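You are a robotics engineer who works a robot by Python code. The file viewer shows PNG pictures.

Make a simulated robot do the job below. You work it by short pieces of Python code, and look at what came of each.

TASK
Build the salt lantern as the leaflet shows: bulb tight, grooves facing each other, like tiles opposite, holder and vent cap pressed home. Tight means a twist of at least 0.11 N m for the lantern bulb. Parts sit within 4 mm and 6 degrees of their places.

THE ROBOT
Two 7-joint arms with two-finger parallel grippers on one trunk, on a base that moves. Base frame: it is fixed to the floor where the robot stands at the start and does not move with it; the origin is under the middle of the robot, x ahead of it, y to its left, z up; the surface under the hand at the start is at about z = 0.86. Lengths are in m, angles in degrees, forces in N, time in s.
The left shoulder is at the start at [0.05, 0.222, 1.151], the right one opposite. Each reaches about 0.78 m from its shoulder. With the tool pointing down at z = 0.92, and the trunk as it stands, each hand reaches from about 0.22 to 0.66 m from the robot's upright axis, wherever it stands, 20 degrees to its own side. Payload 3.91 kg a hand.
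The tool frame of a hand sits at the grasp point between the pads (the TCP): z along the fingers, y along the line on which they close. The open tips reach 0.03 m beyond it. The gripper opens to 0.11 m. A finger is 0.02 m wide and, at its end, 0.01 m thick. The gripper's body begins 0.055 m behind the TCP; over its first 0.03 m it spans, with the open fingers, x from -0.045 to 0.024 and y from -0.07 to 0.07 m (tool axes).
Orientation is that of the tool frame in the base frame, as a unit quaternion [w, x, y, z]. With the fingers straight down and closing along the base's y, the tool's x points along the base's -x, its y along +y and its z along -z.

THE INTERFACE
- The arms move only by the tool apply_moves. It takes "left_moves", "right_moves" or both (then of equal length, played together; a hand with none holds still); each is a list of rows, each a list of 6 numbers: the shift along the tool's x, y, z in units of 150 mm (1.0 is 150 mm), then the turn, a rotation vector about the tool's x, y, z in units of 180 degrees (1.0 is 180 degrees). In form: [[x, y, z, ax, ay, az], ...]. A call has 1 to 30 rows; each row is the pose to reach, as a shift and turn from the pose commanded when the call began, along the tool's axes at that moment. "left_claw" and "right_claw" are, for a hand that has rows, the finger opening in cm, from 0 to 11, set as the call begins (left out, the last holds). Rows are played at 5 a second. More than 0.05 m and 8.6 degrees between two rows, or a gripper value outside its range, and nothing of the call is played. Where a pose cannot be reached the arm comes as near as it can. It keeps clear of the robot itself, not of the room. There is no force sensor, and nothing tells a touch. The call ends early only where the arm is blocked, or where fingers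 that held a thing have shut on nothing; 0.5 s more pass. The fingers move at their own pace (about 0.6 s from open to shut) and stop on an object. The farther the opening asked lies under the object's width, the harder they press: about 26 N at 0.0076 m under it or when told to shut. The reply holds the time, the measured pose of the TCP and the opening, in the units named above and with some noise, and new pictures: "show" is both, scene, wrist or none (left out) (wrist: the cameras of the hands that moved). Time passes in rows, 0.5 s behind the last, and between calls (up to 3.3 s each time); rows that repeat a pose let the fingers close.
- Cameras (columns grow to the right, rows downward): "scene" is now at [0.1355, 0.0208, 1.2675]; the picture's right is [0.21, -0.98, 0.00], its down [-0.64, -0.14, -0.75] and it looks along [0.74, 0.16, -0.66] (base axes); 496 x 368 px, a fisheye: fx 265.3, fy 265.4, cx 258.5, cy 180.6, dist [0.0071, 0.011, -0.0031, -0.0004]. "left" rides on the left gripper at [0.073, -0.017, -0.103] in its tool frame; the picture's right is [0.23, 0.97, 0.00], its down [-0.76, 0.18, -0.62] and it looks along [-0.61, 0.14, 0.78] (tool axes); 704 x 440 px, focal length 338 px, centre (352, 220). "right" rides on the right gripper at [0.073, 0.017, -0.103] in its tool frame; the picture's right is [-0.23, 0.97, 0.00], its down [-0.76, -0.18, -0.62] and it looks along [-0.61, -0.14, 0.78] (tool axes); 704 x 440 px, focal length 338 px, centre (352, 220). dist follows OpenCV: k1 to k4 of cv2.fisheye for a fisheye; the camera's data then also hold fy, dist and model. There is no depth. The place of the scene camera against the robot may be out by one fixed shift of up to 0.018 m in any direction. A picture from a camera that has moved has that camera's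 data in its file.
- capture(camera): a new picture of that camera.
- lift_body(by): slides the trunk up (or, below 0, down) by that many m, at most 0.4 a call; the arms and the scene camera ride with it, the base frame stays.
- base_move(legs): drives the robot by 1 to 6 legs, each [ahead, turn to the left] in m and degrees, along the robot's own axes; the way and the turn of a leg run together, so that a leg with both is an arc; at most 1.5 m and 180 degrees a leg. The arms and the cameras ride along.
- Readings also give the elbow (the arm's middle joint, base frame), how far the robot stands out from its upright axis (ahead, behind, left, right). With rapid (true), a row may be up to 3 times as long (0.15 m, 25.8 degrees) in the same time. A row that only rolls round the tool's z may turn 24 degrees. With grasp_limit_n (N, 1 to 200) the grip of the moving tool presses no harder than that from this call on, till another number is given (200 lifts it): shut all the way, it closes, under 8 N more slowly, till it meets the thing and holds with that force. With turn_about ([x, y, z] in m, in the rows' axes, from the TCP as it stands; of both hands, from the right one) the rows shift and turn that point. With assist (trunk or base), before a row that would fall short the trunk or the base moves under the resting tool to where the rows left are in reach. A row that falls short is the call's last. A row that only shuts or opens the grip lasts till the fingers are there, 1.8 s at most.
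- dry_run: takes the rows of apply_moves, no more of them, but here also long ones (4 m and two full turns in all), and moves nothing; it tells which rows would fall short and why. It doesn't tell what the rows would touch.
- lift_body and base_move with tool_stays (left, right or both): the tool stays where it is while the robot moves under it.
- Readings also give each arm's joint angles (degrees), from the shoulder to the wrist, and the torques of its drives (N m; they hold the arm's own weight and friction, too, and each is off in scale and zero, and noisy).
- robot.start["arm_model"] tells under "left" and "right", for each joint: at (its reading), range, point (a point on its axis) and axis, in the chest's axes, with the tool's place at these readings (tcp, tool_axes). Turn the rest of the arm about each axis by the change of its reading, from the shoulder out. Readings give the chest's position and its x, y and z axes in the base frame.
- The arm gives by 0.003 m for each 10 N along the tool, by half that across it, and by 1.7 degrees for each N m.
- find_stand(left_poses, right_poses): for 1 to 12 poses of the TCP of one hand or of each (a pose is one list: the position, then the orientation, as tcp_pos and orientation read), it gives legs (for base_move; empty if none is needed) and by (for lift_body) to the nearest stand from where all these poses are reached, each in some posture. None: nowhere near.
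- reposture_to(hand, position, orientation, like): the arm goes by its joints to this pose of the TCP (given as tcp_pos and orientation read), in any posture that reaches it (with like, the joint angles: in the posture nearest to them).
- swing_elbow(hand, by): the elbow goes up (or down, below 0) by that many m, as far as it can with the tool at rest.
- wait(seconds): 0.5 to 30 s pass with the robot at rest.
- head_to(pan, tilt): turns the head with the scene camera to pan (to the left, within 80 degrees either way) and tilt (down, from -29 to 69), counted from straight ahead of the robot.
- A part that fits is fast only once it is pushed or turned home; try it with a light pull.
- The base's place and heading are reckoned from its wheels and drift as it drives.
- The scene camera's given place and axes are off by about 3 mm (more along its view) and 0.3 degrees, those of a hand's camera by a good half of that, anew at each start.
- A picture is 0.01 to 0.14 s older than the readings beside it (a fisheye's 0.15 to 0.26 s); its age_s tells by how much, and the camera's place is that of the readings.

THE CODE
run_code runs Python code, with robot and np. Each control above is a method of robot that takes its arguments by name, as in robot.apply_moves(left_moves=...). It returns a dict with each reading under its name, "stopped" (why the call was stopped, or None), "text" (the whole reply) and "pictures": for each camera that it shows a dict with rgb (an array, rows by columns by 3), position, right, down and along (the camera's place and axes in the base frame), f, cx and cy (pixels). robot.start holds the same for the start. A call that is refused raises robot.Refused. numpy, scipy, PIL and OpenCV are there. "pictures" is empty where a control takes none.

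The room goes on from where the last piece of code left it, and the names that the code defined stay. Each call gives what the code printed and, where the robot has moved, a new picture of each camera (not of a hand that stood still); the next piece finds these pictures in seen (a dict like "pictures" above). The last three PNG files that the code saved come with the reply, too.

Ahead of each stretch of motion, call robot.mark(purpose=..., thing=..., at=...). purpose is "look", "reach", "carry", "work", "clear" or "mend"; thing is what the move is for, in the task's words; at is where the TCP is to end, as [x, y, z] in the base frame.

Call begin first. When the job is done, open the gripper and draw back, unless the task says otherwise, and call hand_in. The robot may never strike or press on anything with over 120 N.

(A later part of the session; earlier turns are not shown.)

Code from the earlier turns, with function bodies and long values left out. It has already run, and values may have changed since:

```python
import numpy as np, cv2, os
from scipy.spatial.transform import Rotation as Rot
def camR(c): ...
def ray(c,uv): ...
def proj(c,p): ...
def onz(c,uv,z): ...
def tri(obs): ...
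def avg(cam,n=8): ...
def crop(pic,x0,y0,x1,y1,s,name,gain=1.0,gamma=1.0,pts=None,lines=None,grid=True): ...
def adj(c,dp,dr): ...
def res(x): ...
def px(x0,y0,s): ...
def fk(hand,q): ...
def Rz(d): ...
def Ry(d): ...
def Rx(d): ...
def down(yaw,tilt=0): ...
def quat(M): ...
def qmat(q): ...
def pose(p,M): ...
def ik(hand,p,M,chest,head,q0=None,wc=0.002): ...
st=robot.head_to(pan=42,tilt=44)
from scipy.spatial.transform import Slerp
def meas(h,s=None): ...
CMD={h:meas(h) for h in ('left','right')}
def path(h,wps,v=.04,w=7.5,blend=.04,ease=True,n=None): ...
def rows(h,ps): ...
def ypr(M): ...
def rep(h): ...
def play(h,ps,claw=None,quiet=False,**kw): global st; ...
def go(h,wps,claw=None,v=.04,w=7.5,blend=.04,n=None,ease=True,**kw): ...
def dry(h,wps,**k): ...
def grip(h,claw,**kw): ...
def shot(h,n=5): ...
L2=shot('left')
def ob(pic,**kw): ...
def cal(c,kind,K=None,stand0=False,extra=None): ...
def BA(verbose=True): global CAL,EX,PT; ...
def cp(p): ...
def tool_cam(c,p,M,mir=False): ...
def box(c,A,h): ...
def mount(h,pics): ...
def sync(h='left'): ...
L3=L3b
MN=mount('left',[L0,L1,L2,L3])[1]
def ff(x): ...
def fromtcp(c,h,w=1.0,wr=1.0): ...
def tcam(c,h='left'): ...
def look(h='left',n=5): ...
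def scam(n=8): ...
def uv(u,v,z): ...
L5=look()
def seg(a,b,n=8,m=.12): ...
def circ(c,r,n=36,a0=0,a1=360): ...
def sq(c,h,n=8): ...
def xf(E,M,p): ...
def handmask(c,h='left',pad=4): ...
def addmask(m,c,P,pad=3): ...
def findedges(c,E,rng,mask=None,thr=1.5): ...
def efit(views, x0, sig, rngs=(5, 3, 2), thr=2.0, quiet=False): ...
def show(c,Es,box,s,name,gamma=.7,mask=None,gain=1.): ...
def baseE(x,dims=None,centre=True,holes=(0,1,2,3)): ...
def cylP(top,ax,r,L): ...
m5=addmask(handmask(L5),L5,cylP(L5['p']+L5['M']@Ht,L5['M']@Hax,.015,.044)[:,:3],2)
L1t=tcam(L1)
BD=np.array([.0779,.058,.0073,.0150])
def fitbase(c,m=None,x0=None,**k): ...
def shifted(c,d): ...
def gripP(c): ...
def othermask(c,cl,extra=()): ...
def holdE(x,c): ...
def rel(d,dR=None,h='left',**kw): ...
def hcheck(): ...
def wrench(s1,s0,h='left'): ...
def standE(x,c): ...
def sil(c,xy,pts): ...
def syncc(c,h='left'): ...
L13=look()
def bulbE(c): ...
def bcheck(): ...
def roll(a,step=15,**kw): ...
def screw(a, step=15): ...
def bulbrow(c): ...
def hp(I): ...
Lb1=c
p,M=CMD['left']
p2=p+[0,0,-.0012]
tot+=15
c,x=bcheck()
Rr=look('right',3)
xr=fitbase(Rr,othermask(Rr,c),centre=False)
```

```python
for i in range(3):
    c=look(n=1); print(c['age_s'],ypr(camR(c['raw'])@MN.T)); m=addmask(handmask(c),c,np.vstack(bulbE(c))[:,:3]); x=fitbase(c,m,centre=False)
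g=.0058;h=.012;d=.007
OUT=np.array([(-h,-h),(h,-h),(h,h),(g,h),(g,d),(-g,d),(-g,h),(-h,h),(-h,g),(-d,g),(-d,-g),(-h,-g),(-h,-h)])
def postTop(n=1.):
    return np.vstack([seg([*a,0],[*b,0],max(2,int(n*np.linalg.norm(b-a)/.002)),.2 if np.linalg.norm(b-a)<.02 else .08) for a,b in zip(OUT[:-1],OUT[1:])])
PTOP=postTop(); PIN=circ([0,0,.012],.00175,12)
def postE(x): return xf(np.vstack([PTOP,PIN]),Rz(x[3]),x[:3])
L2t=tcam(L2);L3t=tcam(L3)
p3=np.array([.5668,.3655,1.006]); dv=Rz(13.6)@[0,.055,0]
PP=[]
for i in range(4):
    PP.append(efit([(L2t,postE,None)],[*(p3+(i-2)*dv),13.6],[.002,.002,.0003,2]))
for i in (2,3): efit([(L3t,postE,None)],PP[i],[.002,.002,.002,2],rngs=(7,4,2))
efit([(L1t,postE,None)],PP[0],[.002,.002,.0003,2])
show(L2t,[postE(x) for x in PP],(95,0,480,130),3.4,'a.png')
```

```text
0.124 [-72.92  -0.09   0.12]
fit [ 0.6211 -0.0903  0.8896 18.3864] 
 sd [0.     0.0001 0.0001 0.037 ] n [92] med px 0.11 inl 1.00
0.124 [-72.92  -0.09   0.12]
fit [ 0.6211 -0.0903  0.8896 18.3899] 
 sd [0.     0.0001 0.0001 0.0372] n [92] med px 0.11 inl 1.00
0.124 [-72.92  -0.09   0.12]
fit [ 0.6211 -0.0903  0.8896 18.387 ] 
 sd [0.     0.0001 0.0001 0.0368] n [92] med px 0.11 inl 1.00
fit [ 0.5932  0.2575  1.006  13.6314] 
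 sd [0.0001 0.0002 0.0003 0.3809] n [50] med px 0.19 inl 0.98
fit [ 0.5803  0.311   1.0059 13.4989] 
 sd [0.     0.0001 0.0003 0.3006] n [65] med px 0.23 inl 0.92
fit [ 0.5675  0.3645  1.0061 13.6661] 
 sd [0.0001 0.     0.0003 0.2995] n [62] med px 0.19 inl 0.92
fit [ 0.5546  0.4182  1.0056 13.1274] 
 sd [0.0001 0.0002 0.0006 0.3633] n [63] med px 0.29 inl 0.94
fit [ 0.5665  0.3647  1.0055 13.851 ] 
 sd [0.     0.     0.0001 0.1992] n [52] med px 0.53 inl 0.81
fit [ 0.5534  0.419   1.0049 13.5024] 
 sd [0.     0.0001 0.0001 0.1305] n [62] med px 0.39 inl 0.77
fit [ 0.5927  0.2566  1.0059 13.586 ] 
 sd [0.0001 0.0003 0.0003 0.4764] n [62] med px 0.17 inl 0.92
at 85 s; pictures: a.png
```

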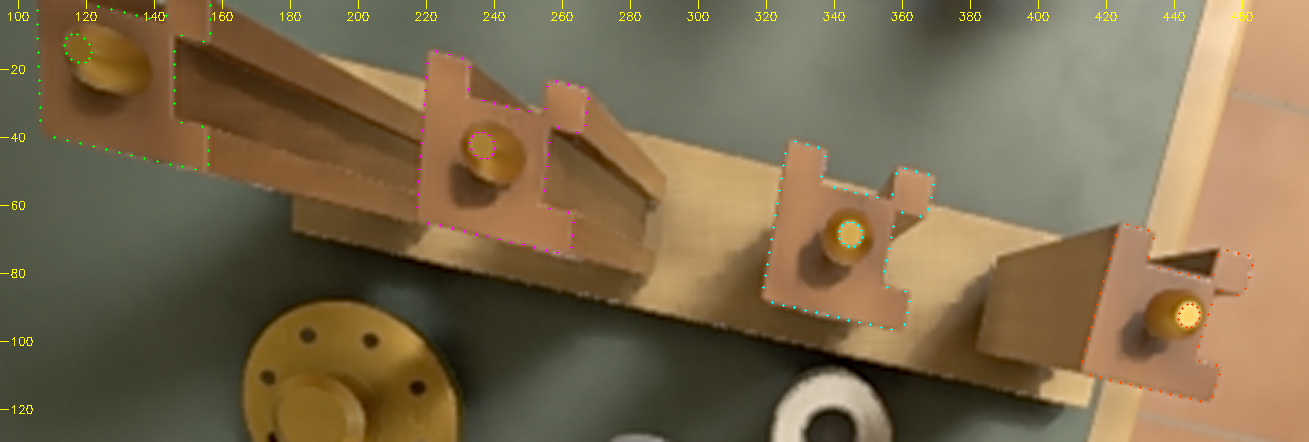

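```python
XB=np.array([.6215,-.0915,.8895,19.5])
_path=path
def path(h,wps,v=.04,w=7.5,blend=.04,ease=True,n=None):
    ps=_path(h,wps,v,w,blend,ease,n)
    if ease and len(ps)>=2:
        (p0,M0),(p1,M1)=ps[-2:]
        if np.linalg.norm(p1-p0)>.0025:
            ps=ps[:-1]+[(p0+.85*(p1-p0),Slerp([0,1],Rot.from_matrix(np.array([M0,M1])))(.85).as_matrix()),ps[-1]]
    return ps
robot.mark(purpose='clear',thing='bulb',at=[.621,-.091,1.03])
grip('left',4.6); sync(); p=CMD['left'][0]
def posthover(i,yaw,first):
    P=PP[i][:3]; M=down(yaw)
    W=first+[(P+[0,-.04,.085],M),(P+[0,0,.08],M),(P+[0,0,.055],M,.02)]
    dry('left',W)
    robot.mark(purpose='reach',thing='post',at=(P+[0,0,-.005]).tolist())
    go('left',W,w=8.2,blend=.03)
    c=look(); x=efit([(c,postE,handmask(c))],PP[i],[.002,.002,.001,2],rngs=(7,4,2))
    show(c,[postE(x)],(250,40,460,220),5,'a.png'); return c,x
Lp,xp=posthover(0,13.6,[(p+[0,0,.075],down(-62),.03)])
```

```text
left t 85.5 tcp [ 0.623  -0.0915  0.9531] err mm [3.  1.  0.4] ypr [-72.91  -0.16  -0.02] cmd [-73.   0.   0.] grip 0.0455 
   q [96.5, 38.2, -110.7, 95.0, 93.8, -72.9, -2.7] tau [11.64, -0.67, 6.29, -1.01, 0.03, 0.04, -0.01] chest [0.1224, -0.1425, 1.2057]  
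17 rows; every row is in reach
left t 89.0 tcp [0.5919 0.2577 1.0612] err mm [-1.3  0.2  0.2] ypr [13.44  0.25 -0.2 ] cmd [13.6  0.   0. ] grip 0.0455 
   q [115.9, 90.9, -107.0, 97.5, 91.1, -99.1, 35.1] tau [4.48, -4.53, 6.4, -0.1, -0.04, 0.14, 0.01] chest [0.1236, -0.1405, 1.206]  
fit [ 0.5936  0.2573  1.0061 13.3784] 
 sd [0.0002 0.0001 0.0005 0.315 ] n [60] med px 0.24 inl 0.77
at 89 s; pictures: scene, left, a.png
```

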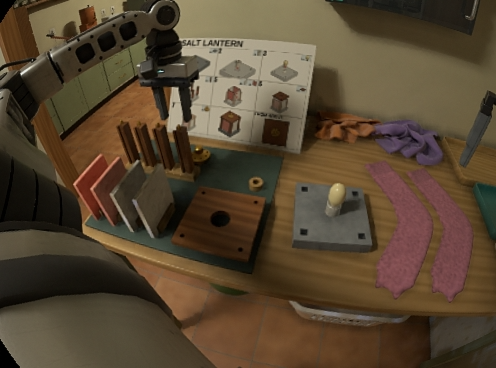

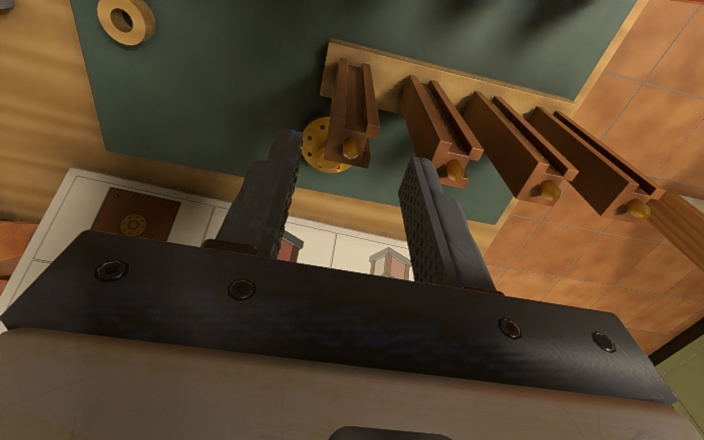

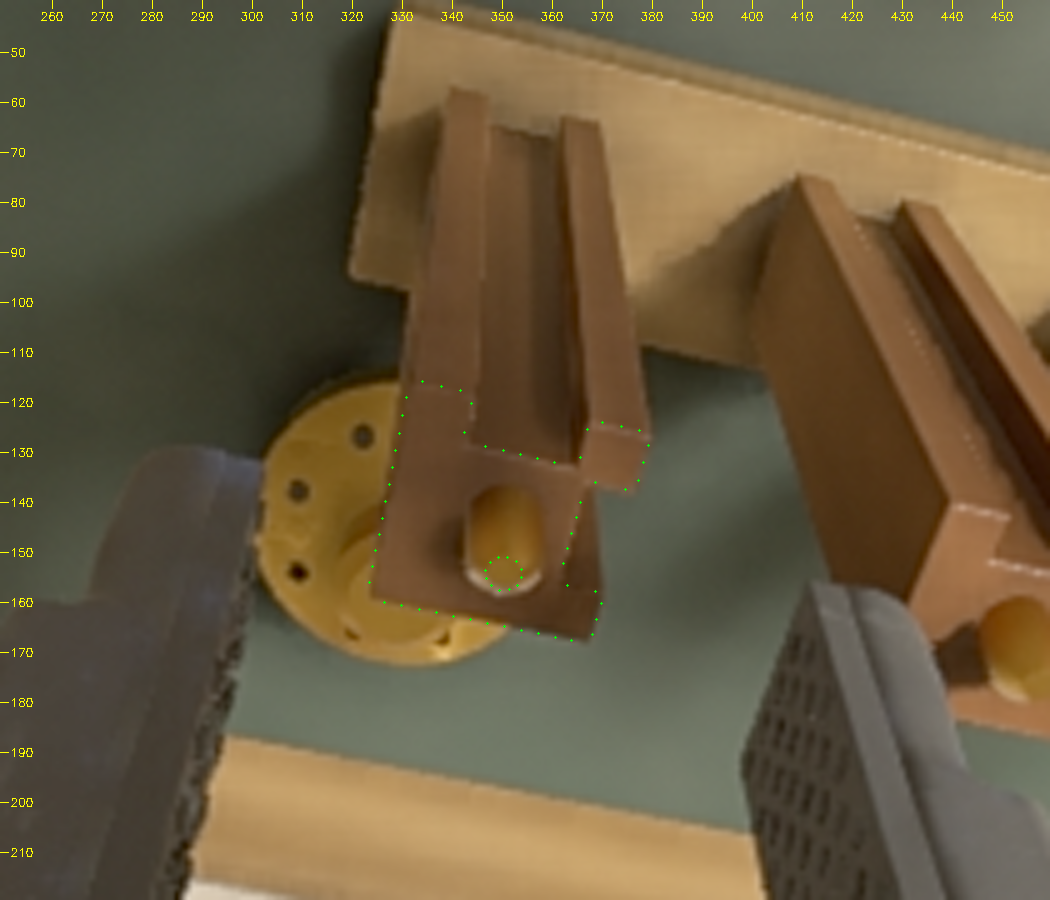

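```python
def postgrab(c,x,yaw):
    syncc(c); go('left',[(x[:3]+[0,0,.035],down(yaw)),(x[:3]+[0,0,-.005],down(yaw))],v=.025,claw=3.9,blend=.01)
    grip('left',0,grasp_limit_n=200)
    return look()
def postFull(L,k):
    # edges seen from the side k (0: near face, 1: right, 2: far, 3: left), post axes
    E=[PTOP,PIN]; A=Rz(90*k); gro=k in(0,3)
    for y in ((-h,-g,g,h) if gro else (-h,h)): E.append(xf(seg([-h,y,0],[-h,y,-L],20,.05),A,0))
    for a,b,xx in ([(-h,-g,-h),(g,h,-h),(-g*.7,g*.7,-d)] if gro else [(-h,h,-h)]): E.append(xf(seg([xx,a,-L],[xx,b,-L],4 if gro else 12,.25 if gro else .1),A,0))
    return np.vstack(E)
h=.012;g=.0058;d=.007
def P6(x): return Rx(x[4])@Ry(x[5])@Rz(x[3])
Lg=postgrab(Lp,xp,13.5)
xg=efit([(Lg,lambda x:xf(postFull(x[6],0),P6(x),x[:3]),None)],[*xp,0,0,.12],[.002,.002,.002,1,.5,.1,.003],rngs=(6,3,2))
show(Lg,[xf(postFull(xg[6],0),P6(xg),xg[:3])],(270,60,440,270),5,'a.png')
```

```text
left t 90.2 tcp [0.592  0.2578 1.0009] err mm [-1.6  0.5 -0.2] ypr [13.44 -0.23 -0.03] cmd [13.5  0.   0. ] grip 0.0386 
   q [108.9, 91.5, -111.1, 98.3, 89.1, -87.7, 35.3] tau [5.04, -3.89, 6.48, -0.47, -0.02, 0.08, -0.02] chest [0.1236, -0.1405, 1.206]  
left t 90.8 tcp [0.5921 0.2577 1.001 ] err mm [-1.5  0.4 -0.1] ypr [13.44 -0.21 -0.14] cmd [13.5  0.   0. ] grip 0.0238 
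   q [108.9, 91.5, -111.1, 98.3, 89.1, -87.7, 35.3] tau [4.78, -3.58, 6.39, -0.35, 0.02, 0.03, 0.0] chest [0.1236, -0.1405, 1.206]  
fit [ 0.5945  0.259   1.0038 13.8636  0.0762  0.1219  0.1236] 
 sd [0.0002 0.0001 0.0002 0.2544 0.1025 0.1469 0.0012] n [152] med px 0.25 inl 0.81
at 91 s; pictures: scene, left, a.png
```

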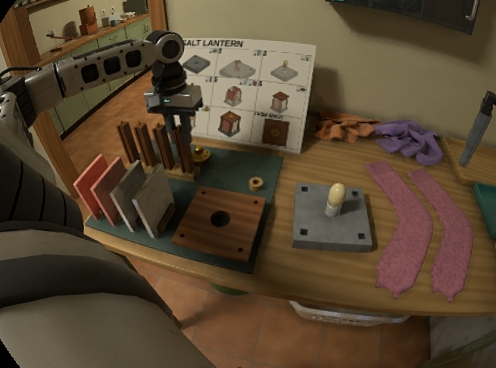

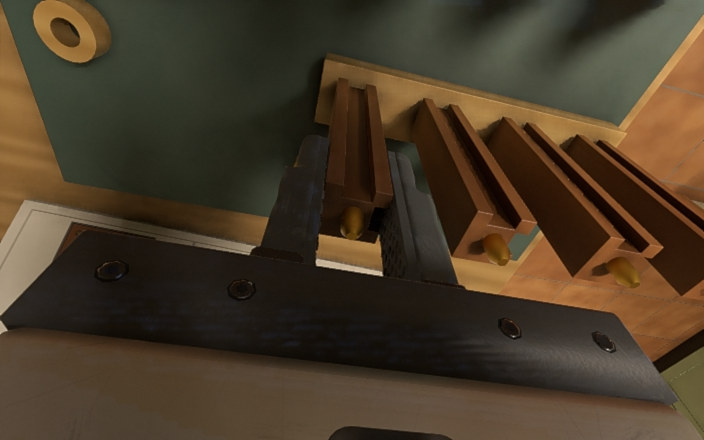

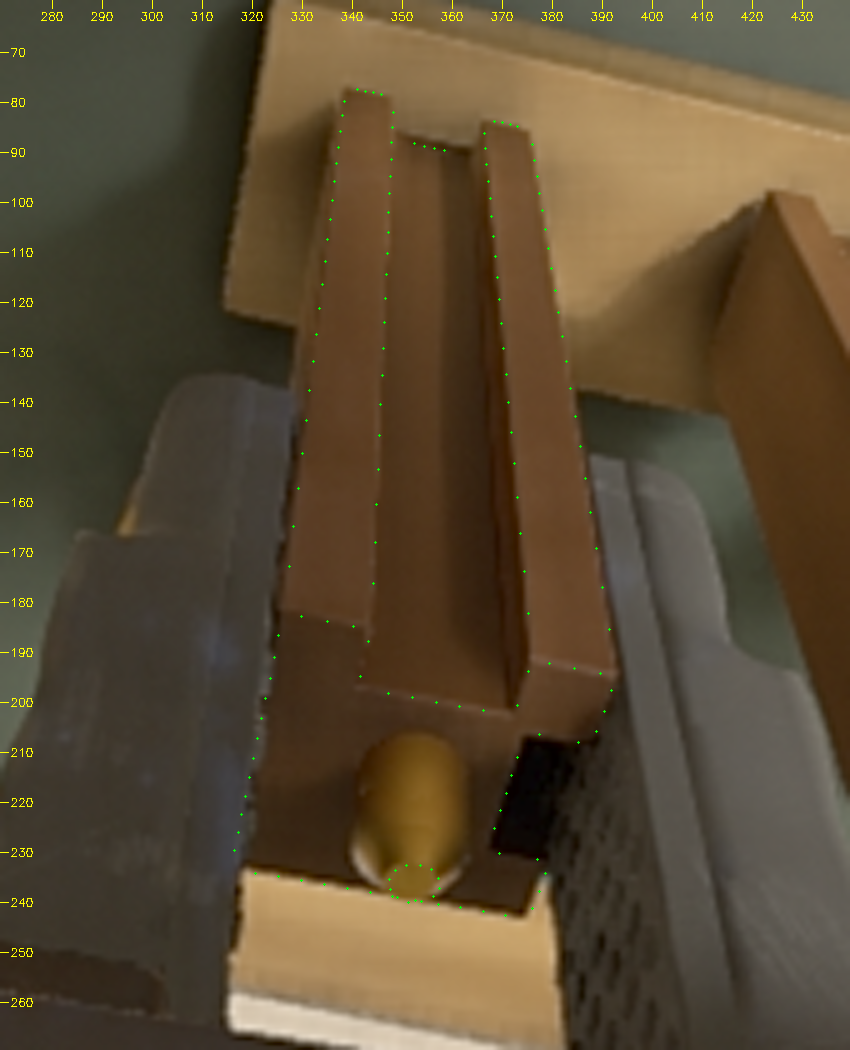

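```python
COR={'FR':((1,-1),0),'FL':((1,1),90),'NL':((-1,1),-180),'NR':((-1,-1),-90)}
def hole(n,x=None):
    x=XB if x is None else x; return x[:3]+Rz(x[3])@[COR[n][0][0]*.058,COR[n][0][1]*.058,0]
def postcarry(n,yaw0,zc,hov=.05):
    p=CMD['left'][0]; H=hole(n); yaw=yaw0+6+COR[n][1]; M=down(yaw); zt=zc+.135
    mid=(p+H)/2
    W=[(p+[0,0,.03],None,.012),(p+[0,0,.06],None,.03),([*mid[:2],zt-.01],down((yaw+yaw0)/2)),([*H[:2],zt],M),(H+[0,0,.115+hov],M,.03)]
    dry('left',W,w=8.2)
    robot.mark(purpose='carry',thing='post',at=(H+[0,0,.115]).tolist())
    return go('left',W,w=8.2,blend=.025)
postcarry('FR',13.5,.99)
Lh=look();Rh=look('right');Sh=scam()
def inhand(c0,x,c):
    A=c['M']@c0['M'].T; M=A@P6(x); e=Rot.from_matrix(M).as_euler('XYZ',degrees=True)
    return np.r_[c['p']+A@(x[:3]-c0['p']),e[2],e[0],e[1]]
def postBox(x,L=.14): return np.array([[i*.013,j*.013,z] for i in(-1,1) for j in(-1,1) for z in(.012,-L)])@P6(x).T+x[:3]
xq=inhand(Lg,xg,Lh); print(xq)
xb=fitbase(Lh,addmask(handmask(Lh),Lh,postBox(xq)),centre=False)
Rhs=shifted(Rh,xb[:3]-fitbase(Rh,othermask(Rh,Lh,[postBox(xq)]),centre=False)[:3]); Shs=shifted(Sh,xb[:3]-fitbase(Sh,othermask(Sh,Lh,[postBox(xq)]),centre=False)[:3])
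E0=xf(postFull(.12,0),P6(xq),xq[:3]);E1=xf(postFull(.12,1),P6(xq),xq[:3])
show(Lh,[baseE(xb,BD),E0],(270,0,560,260),4,'a.png')
show(Rhs,[baseE(xb,BD),E0,E1],(520,60,704,200),6.5,'b.png')
show(Shs,[E0[::3]],(320,100,410,210),9,'c.png')
```

```text
18 rows; every row is in reach
left t 94.7 tcp [ 0.6961 -0.1269  1.052 ] err mm [ 0.6 -0.1 -2.5] ypr [19.81 -0.15  0.21] cmd [19.5  0.   0. ] grip 0.0238 
   q [101.7, 26.1, -103.1, 69.0, 102.4, -86.6, 76.0] tau [13.51, -0.32, 5.9, -1.47, -0.04, 0.16, 0.0] chest [0.1237, -0.1405, 1.2056]  
[ 0.6983 -0.1254  1.0549 20.1651  0.3106  0.1906]
fit [ 0.6203 -0.0921  0.8892 19.5219] 
 sd [0.0001 0.0001 0.0002 0.0656] n [78] med px 0.08 inl 1.00
fit [ 0.6215 -0.0904  0.8907 19.5221] 
 sd [0.0002 0.0001 0.0003 0.0596] n [103] med px 0.14 inl 1.00
fit [ 0.6189 -0.0914  0.8931 19.6463] 
 sd [0.0004 0.0001 0.0005 0.1031] n [181] med px 0.13 inl 0.98
at 95 s; pictures: scene, left, a.png, b.png, c.png
```

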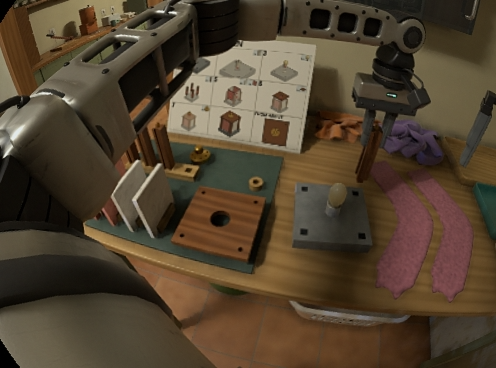

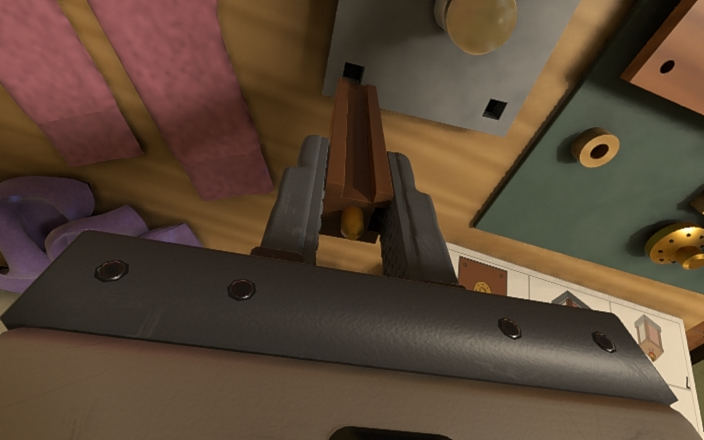

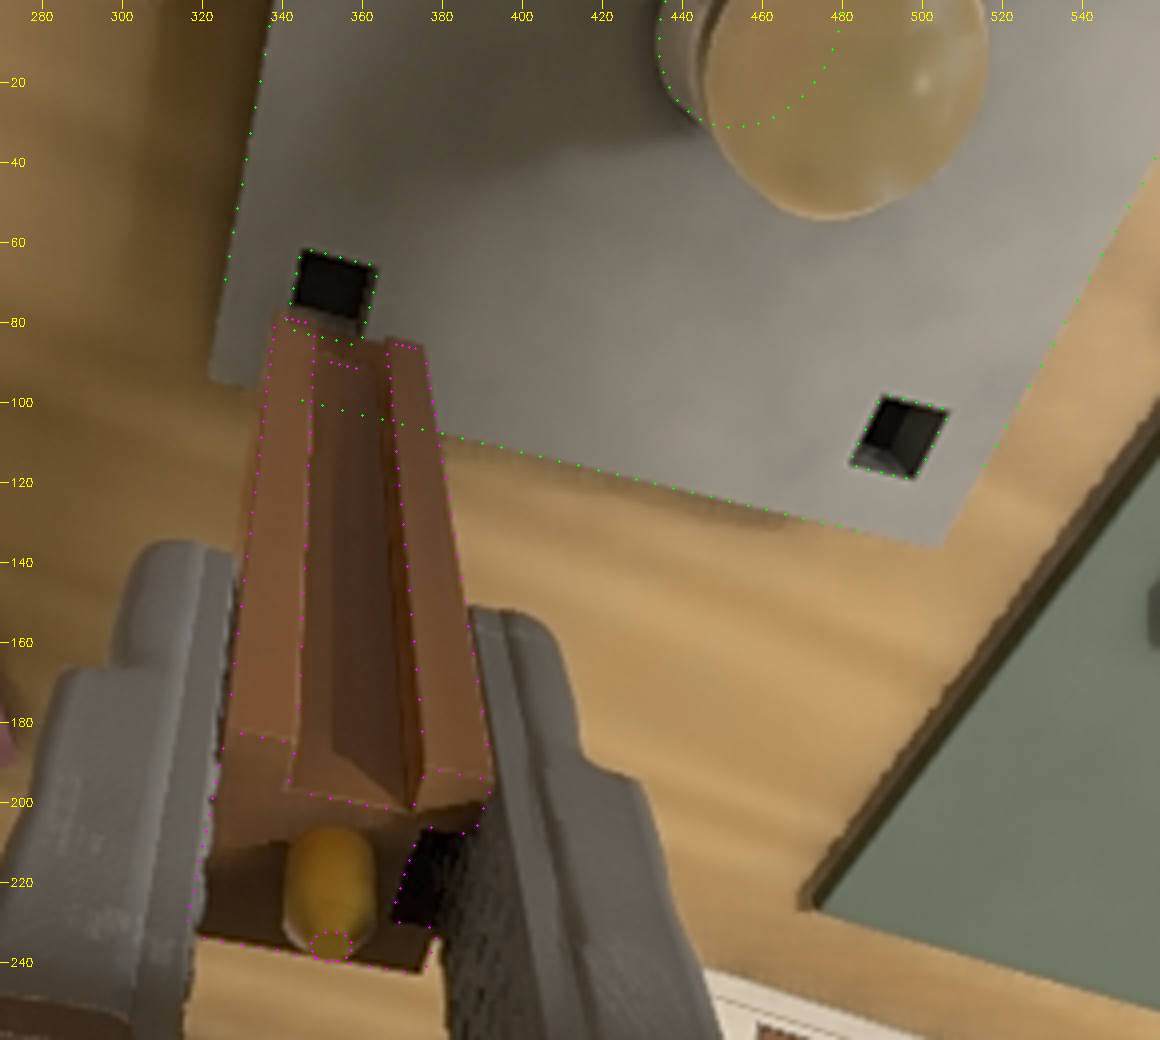

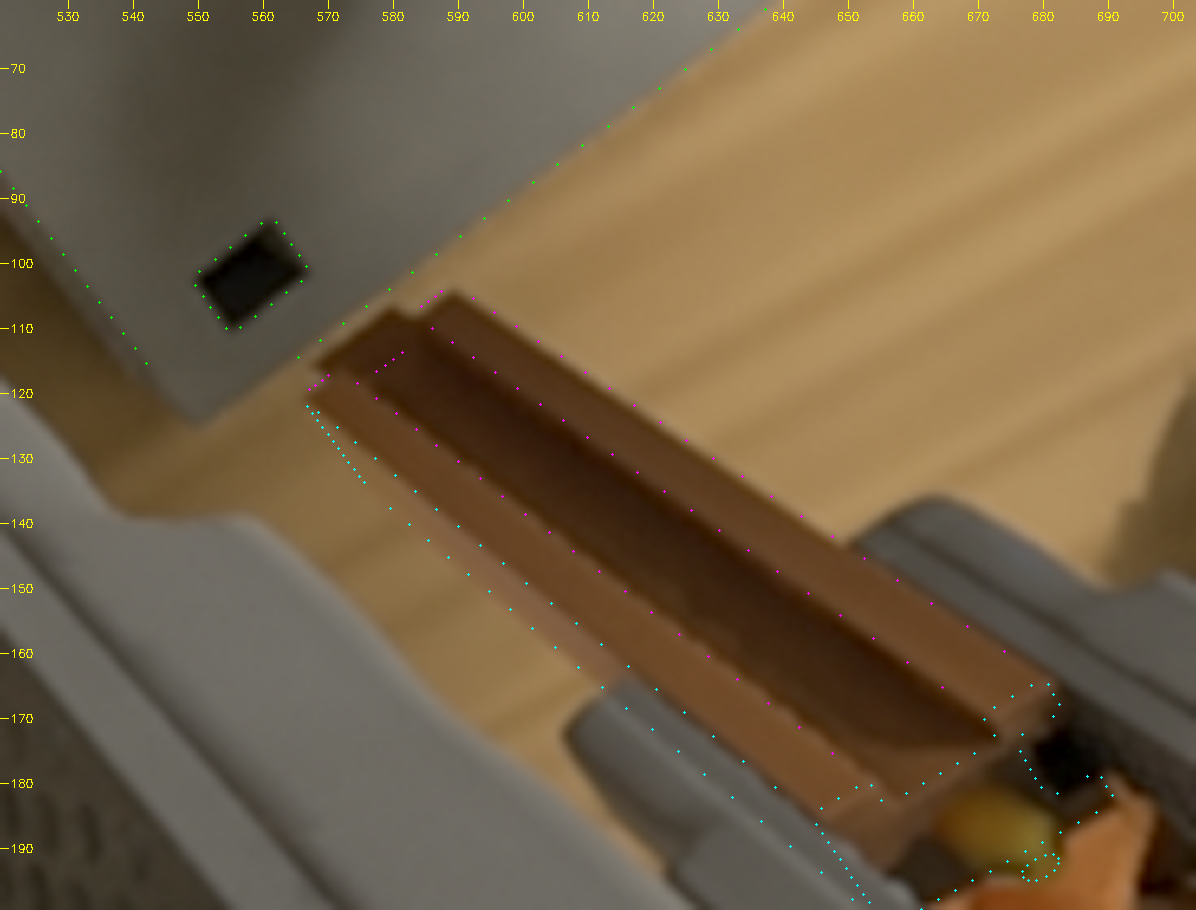

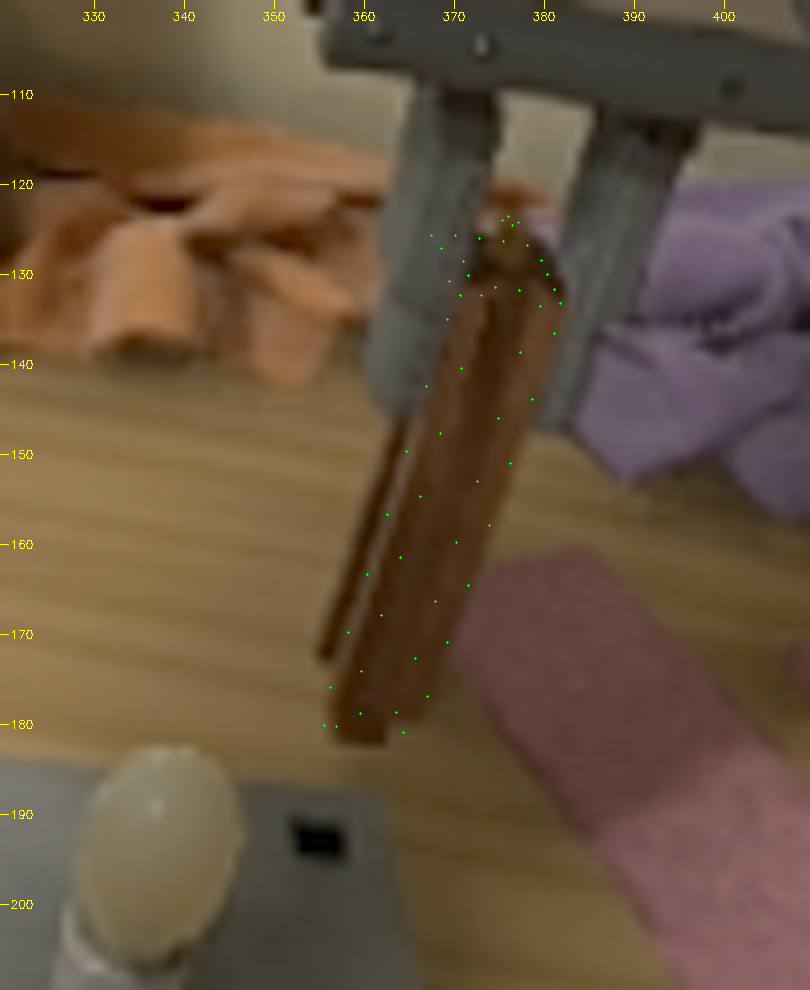

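```python
def tenE(L,T,k=0): return xf(seg([-d,-.0055,-L-T],[-d,.0055,-L-T],8,.2),Rz(90*k),0)
def mL_(x): return xf(np.vstack([postFull(x[6],0)[:-4],tenE(x[6],x[7])]),P6(x),x[:3])
def mR_(x): return xf(np.vstack([postFull(x[6],0)[:-4],tenE(x[6],x[7]),seg([h,-h,-.045],[h,-h,-x[6]],14)]),P6(x),x[:3])
def mS_(x): return xf(np.vstack([seg([-h,-h,-.045],[-h,-h,-x[6]],14),seg([h,h,-.045],[h,h,-x[6]],14),tenE(x[6],x[7])]),P6(x),x[:3])
xm=efit([(Lh,mL_,None),(Rhs,mR_,None),(Shs,mS_,None)],[*xq,.121,.014],[.002,.002,.002,1,.7,.7,.003,.003],rngs=(4,3,2))
def tip(x,L=.136): return x[:3]+P6(x)@[0,0,-L]
print('tip-hole',(tip(xm)-hole('FR',xb))*1e3, 'top in tool',Lh['M'].T@(xm[:3]-Lh['p']),'tip in tool',Lh['M'].T@(tip(xm)-Lh['p']))
x1=efit([(Lh,mL_,None)],[*xm[:6],.12,xm[7]],[.002,.002,.002,1,.7,.7,.00001,.003],rngs=(4,3,2)); print('tip-hole',(tip(x1)-hole('FR',xb))*1e3)
show(Lh,[baseE(xb,BD),mL_(xm)],(290,50,420,260),5,'a.png')
show(Rhs,[baseE(xb,BD),mR_(xm)],(520,60,704,200),6.5,'b.png')
```

```text
fit [ 0.6975 -0.126   1.0563 19.3945 -0.1351  0.6596  0.1176  0.0122] 
 sd [0.0001 0.0001 0.0002 0.2058 0.0679 0.0817 0.0004 0.0003] n [145, 163, 36] med px 0.36 inl 0.78
tip-hole [ 1.6279  1.0471 31.101 ] top in tool [-0.0016  0.0004 -0.0043] tip in tool [0.0004 0.0002 0.1317]
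fit [ 0.6983 -0.1255  1.055  19.3989 -0.0423  0.5979  0.12    0.0208] 
 sd [0.0001 0.0001 0.0002 0.1917 0.0594 0.0635 0.     0.0006] n [154] med px 0.19 inl 0.88
tip-hole [ 2.5332  1.7949 29.8201]
at 95 s; pictures: a.png, b.png
```

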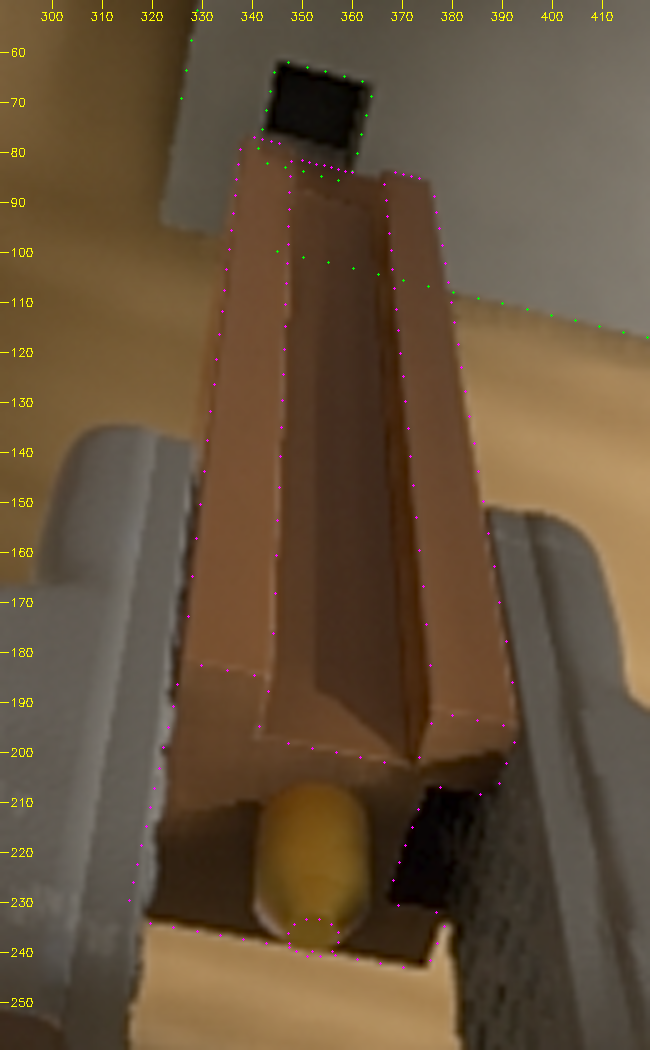

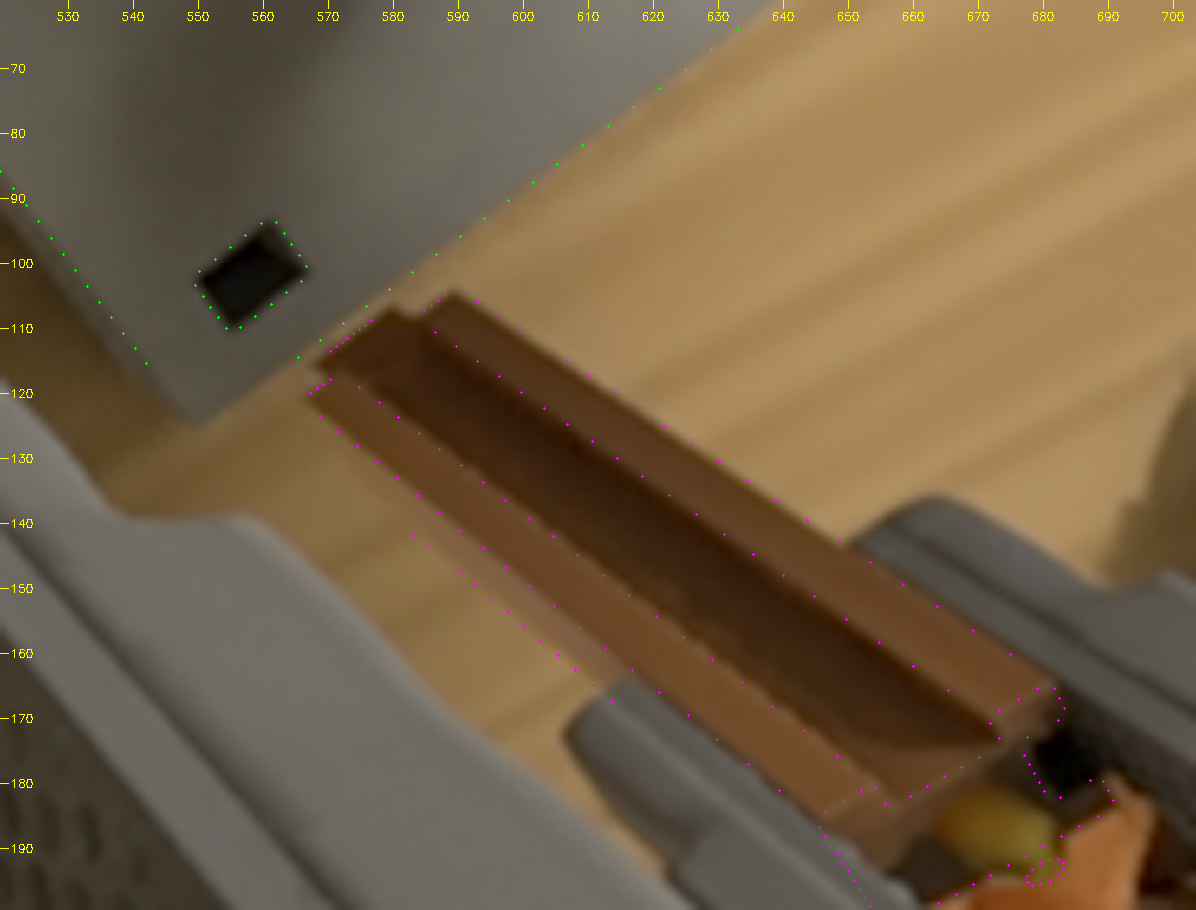

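```python
B0=baseE([0,0,0,0],BD,centre=False)
for c_,m_ in[(Lh,addmask(handmask(Lh),Lh,postBox(xq))),(L5,m5),(L13,addmask(handmask(L13),L13,np.vstack(bulbE(L13))[:,:3])),(Lb1,addmask(handmask(Lb1),Lb1,np.vstack(bulbE(Lb1))[:,:3]))]:
    efit([(c_,lambda x:xf(B0,P6(x),x[:3]),m_)],[*XB,0,0],[.003,.003,.003,1,1,1])
for c_ in(Lp,Lg):
    for i in(0,1): efit([(c_,lambda x:xf(postFull(.12,0),P6(x),x[:3]),handmask(c_,pad=0) if i else None)],[*PP[i],0,0],[.002,.002,.0002,1,1,1],rngs=(6,3,2))
```

```text
fit [ 0.6204 -0.0921  0.889  19.5981  0.1933  0.2624] 
 sd [0.0002 0.0001 0.0006 0.1329 0.4609 0.3188] n [78] med px 0.07 inl 1.00
fit [ 0.621  -0.0909  0.8896 19.5082 -0.0233 -0.0898] 
 sd [0.0001 0.0001 0.0001 0.0398 0.2279 0.1376] n [124] med px 0.12 inl 1.00
fit [ 0.6213 -0.0931  0.8894 19.5337  0.0025 -0.3122] 
 sd [0.0002 0.0001 0.0001 0.0468 0.2235 0.4218] n [68] med px 0.08 inl 1.00
fit [ 0.6214 -0.0908  0.8895 19.1137 -0.2146  0.0169] 
 sd [0.0001 0.0001 0.0001 0.0526 0.1097 0.0828] n [104] med px 0.10 inl 1.00
fit [ 0.5937  0.2575  1.0057 12.8419 -0.1667 -0.1348] 
 sd [0.0001 0.0001 0.0003 0.2676 0.0666 0.064 ] n [147] med px 0.27 inl 0.82
fit [ 0.5808  0.311   1.0057 13.0813 -0.0542 -0.1839] 
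 sd [0.0001 0.0003 0.0005 0.2076 0.1085 0.0576] n [122] med px 0.18 inl 0.94
fit [ 0.5946  0.259   1.0037 13.5892 -0.2164  0.5874] 
 sd [0.0002 0.0001 0.0002 0.2226 0.0549 0.0749] n [151] med px 0.26 inl 0.83
fit [ 0.5801  0.3123  1.0055 13.1553 -0.1676  0.0416] 
 sd [0.0001 0.0002 0.0002 0.1568 0.0815 0.049 ] n [145] med px 0.17 inl 0.95
at 95 s; pictures: none, as the robot has not moved
```

```python
def postfit(c,k,x0=None,ztool=-.005):
    yaw=ypr(c['M'])[0]-90*k; top=c['p']+c['M']@[0,0,ztool]
    E=postFull(.1195,k); E=E[:-4] if k in(0,3) else E
    return efit([(c,lambda x:xf(E,P6(x),x[:3]),None)],[*top,yaw,0,0],[.002,.002,.00001,.5,.7,.7],rngs=(5,3,2)),E
def postcheck(n,k,others=(),name='a.png'):
    c=look(); x,E=postfit(c,k); m=addmask(handmask(c),c,postBox(x),1)
    for o in others: m=addmask(m,c,postBox([*(hole(o)+[0,0,.12]),XB[3],0,0],.12))
    m=addmask(m,c,cylP(XB[:3]+[0,0,.078],[0,0,1],.017,.078)[:,:3])
    xb=fitbase(c,m,centre=False); e=tip(x)-hole(n,xb); ey=(x[3]-xb[3]-COR[n][1]+180)%360-180
    print('tip-hole mm',np.round(e*1e3,2),'yaw err',round(ey,2),'tilt',x[4:6])
    show(c,[baseE(xb,BD),xf(E,P6(x),x[:3])],(200,0,520,260),4,name); return c,x,xb,e,ey
rel([-.0019,-.00125,-.026],v=.013)
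Lh,xq,xb,e,ey=postcheck('FR',0); Rh=look('right')
crop(Rh,530,70,630,150,11,'b.png',gamma=.6)
```

```text
left t 95.8 tcp [ 0.6948 -0.1289  1.0265] err mm [ 1.2 -0.8 -2. ] ypr [19.81 -0.15  0.21] cmd [19.5  0.   0. ] grip 0.0238 
   q [99.1, 26.3, -103.5, 70.0, 100.7, -84.1, 76.9] tau [13.71, 0.0, 6.01, -1.17, -0.02, 0.12, 0.06] chest [0.1237, -0.1405, 1.2055]  
fit [ 0.6956 -0.1285  1.0315 19.0715  0.1539  0.1558] 
 sd [0.0001 0.     0.     0.2693 0.0598 0.0489] n [143] med px 0.42 inl 0.73
fit [ 0.6207 -0.0929  0.8892 19.5551] 
 sd [0.0001 0.0001 0.0002 0.0798] n [75] med px 0.09 inl 1.00
tip-hole mm [ 0.47 -0.04  6.27] yaw err -0.48 tilt [0.1539 0.1558]
at 96 s; pictures: scene, left, a.png, b.png
```

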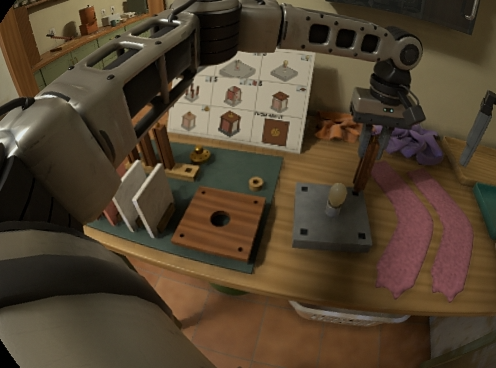

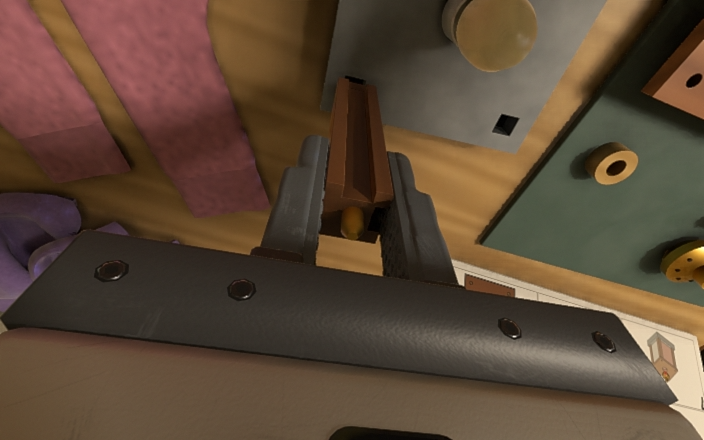

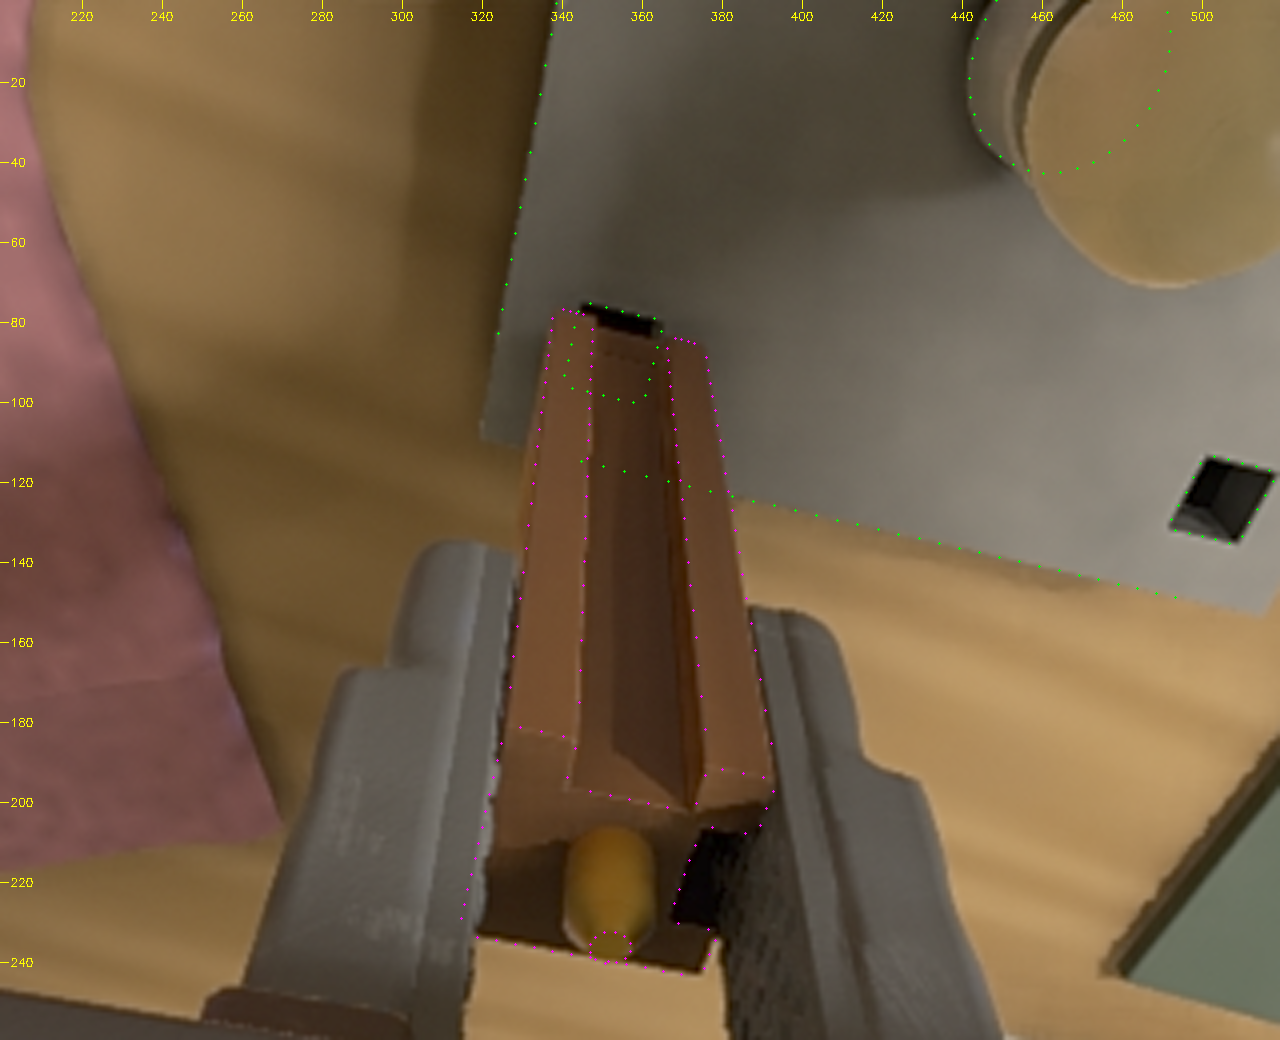

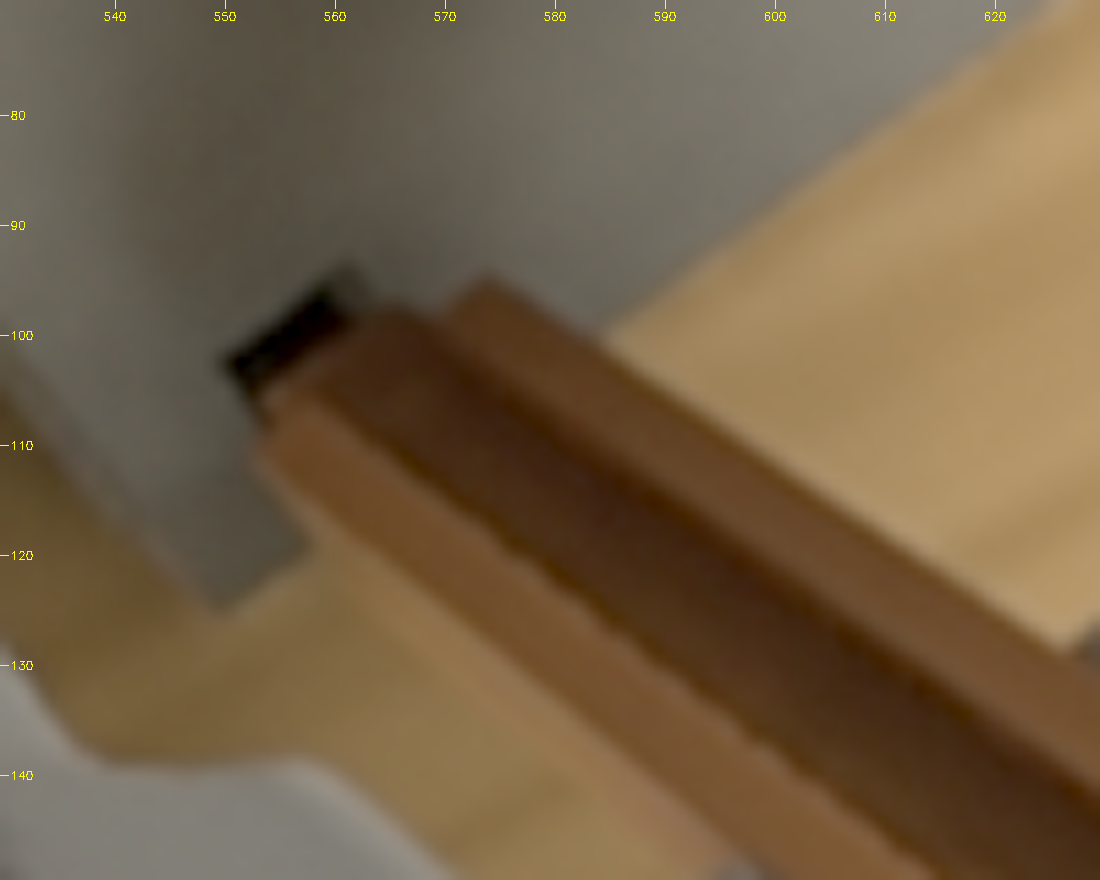

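```python
s_free=st; p,M=CMD['left']
go('left',[(p+[-e[0],-e[1],-.004],M),(p+[-e[0],-e[1],-.015],M)],v=.005,blend=.002)
F=wrench(st,s_free); Lh,xq,xb,e,ey=postcheck('FR',0)
if e[2]<-.007 and F[2]>-4:
    rel([0,0,-(e[2]+.0165)-.0012],v=.005); F=wrench(st,s_free); Lh,xq,xb,e,ey=postcheck('FR',0)
Rh=look('right'); crop(Rh,530,70,630,150,11,'b.png',gamma=.6)
```

```text
left t 97.1 tcp [ 0.6942 -0.1285  1.0127] err mm [ 1.  -0.5 -0.8] ypr [19.81 -0.25  0.07] cmd [19.5  0.   0. ] grip 0.0238 
   q [97.5, 26.4, -103.8, 70.3, 99.7, -82.6, 77.1] tau [13.42, -0.55, 5.78, -1.06, -0.04, 0.01, 0.07] chest [0.1237, -0.1405, 1.2055]  
force by hand N [-0.3  0.4 -0.5]
fit [ 0.6949 -0.128   1.0177 19.453  -0.0296  0.0475] 
 sd [0.0001 0.0001 0.     0.301  0.0652 0.0526] n [139] med px 0.48 inl 0.72
fit [ 0.6206 -0.0928  0.8898 19.5544] 
 sd [0.0001 0.0001 0.0001 0.0739] n [77] med px 0.08 inl 1.00
tip-hole mm [ 0.19 -0.05 -8.12] yaw err -0.1 tilt [-0.0296  0.0475]
left t 97.9 tcp [ 0.6944 -0.1276  1.0048] err mm [1.2 0.4 0.9] ypr [19.81 -0.25  0.07] cmd [19.5  0.   0. ] grip 0.0238 
   q [96.7, 26.3, -103.9, 70.1, 99.2, -81.9, 77.1] tau [11.15, -1.03, 4.91, -1.35, -0.09, 0.32, 0.01] chest [0.1232, -0.1405, 1.2057]  
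force by hand N [ 0.9 -0.8 -5.2]
fit [ 0.6952 -0.1271  1.0098 19.1926  0.0414 -0.0137] 
 sd [0.0001 0.0001 0.     0.3196 0.0639 0.061 ] n [138] med px 0.49 inl 0.75
fit [ 0.621  -0.0918  0.8899 19.5432] 
 sd [0.0001 0.0001 0.0001 0.0728] n [77] med px 0.08 inl 1.00
tip-hole mm [  0.12  -0.02 -16.11] yaw err -0.35 tilt [ 0.0414 -0.0137]
at 98 s; pictures: scene, left, a.png, b.png
```

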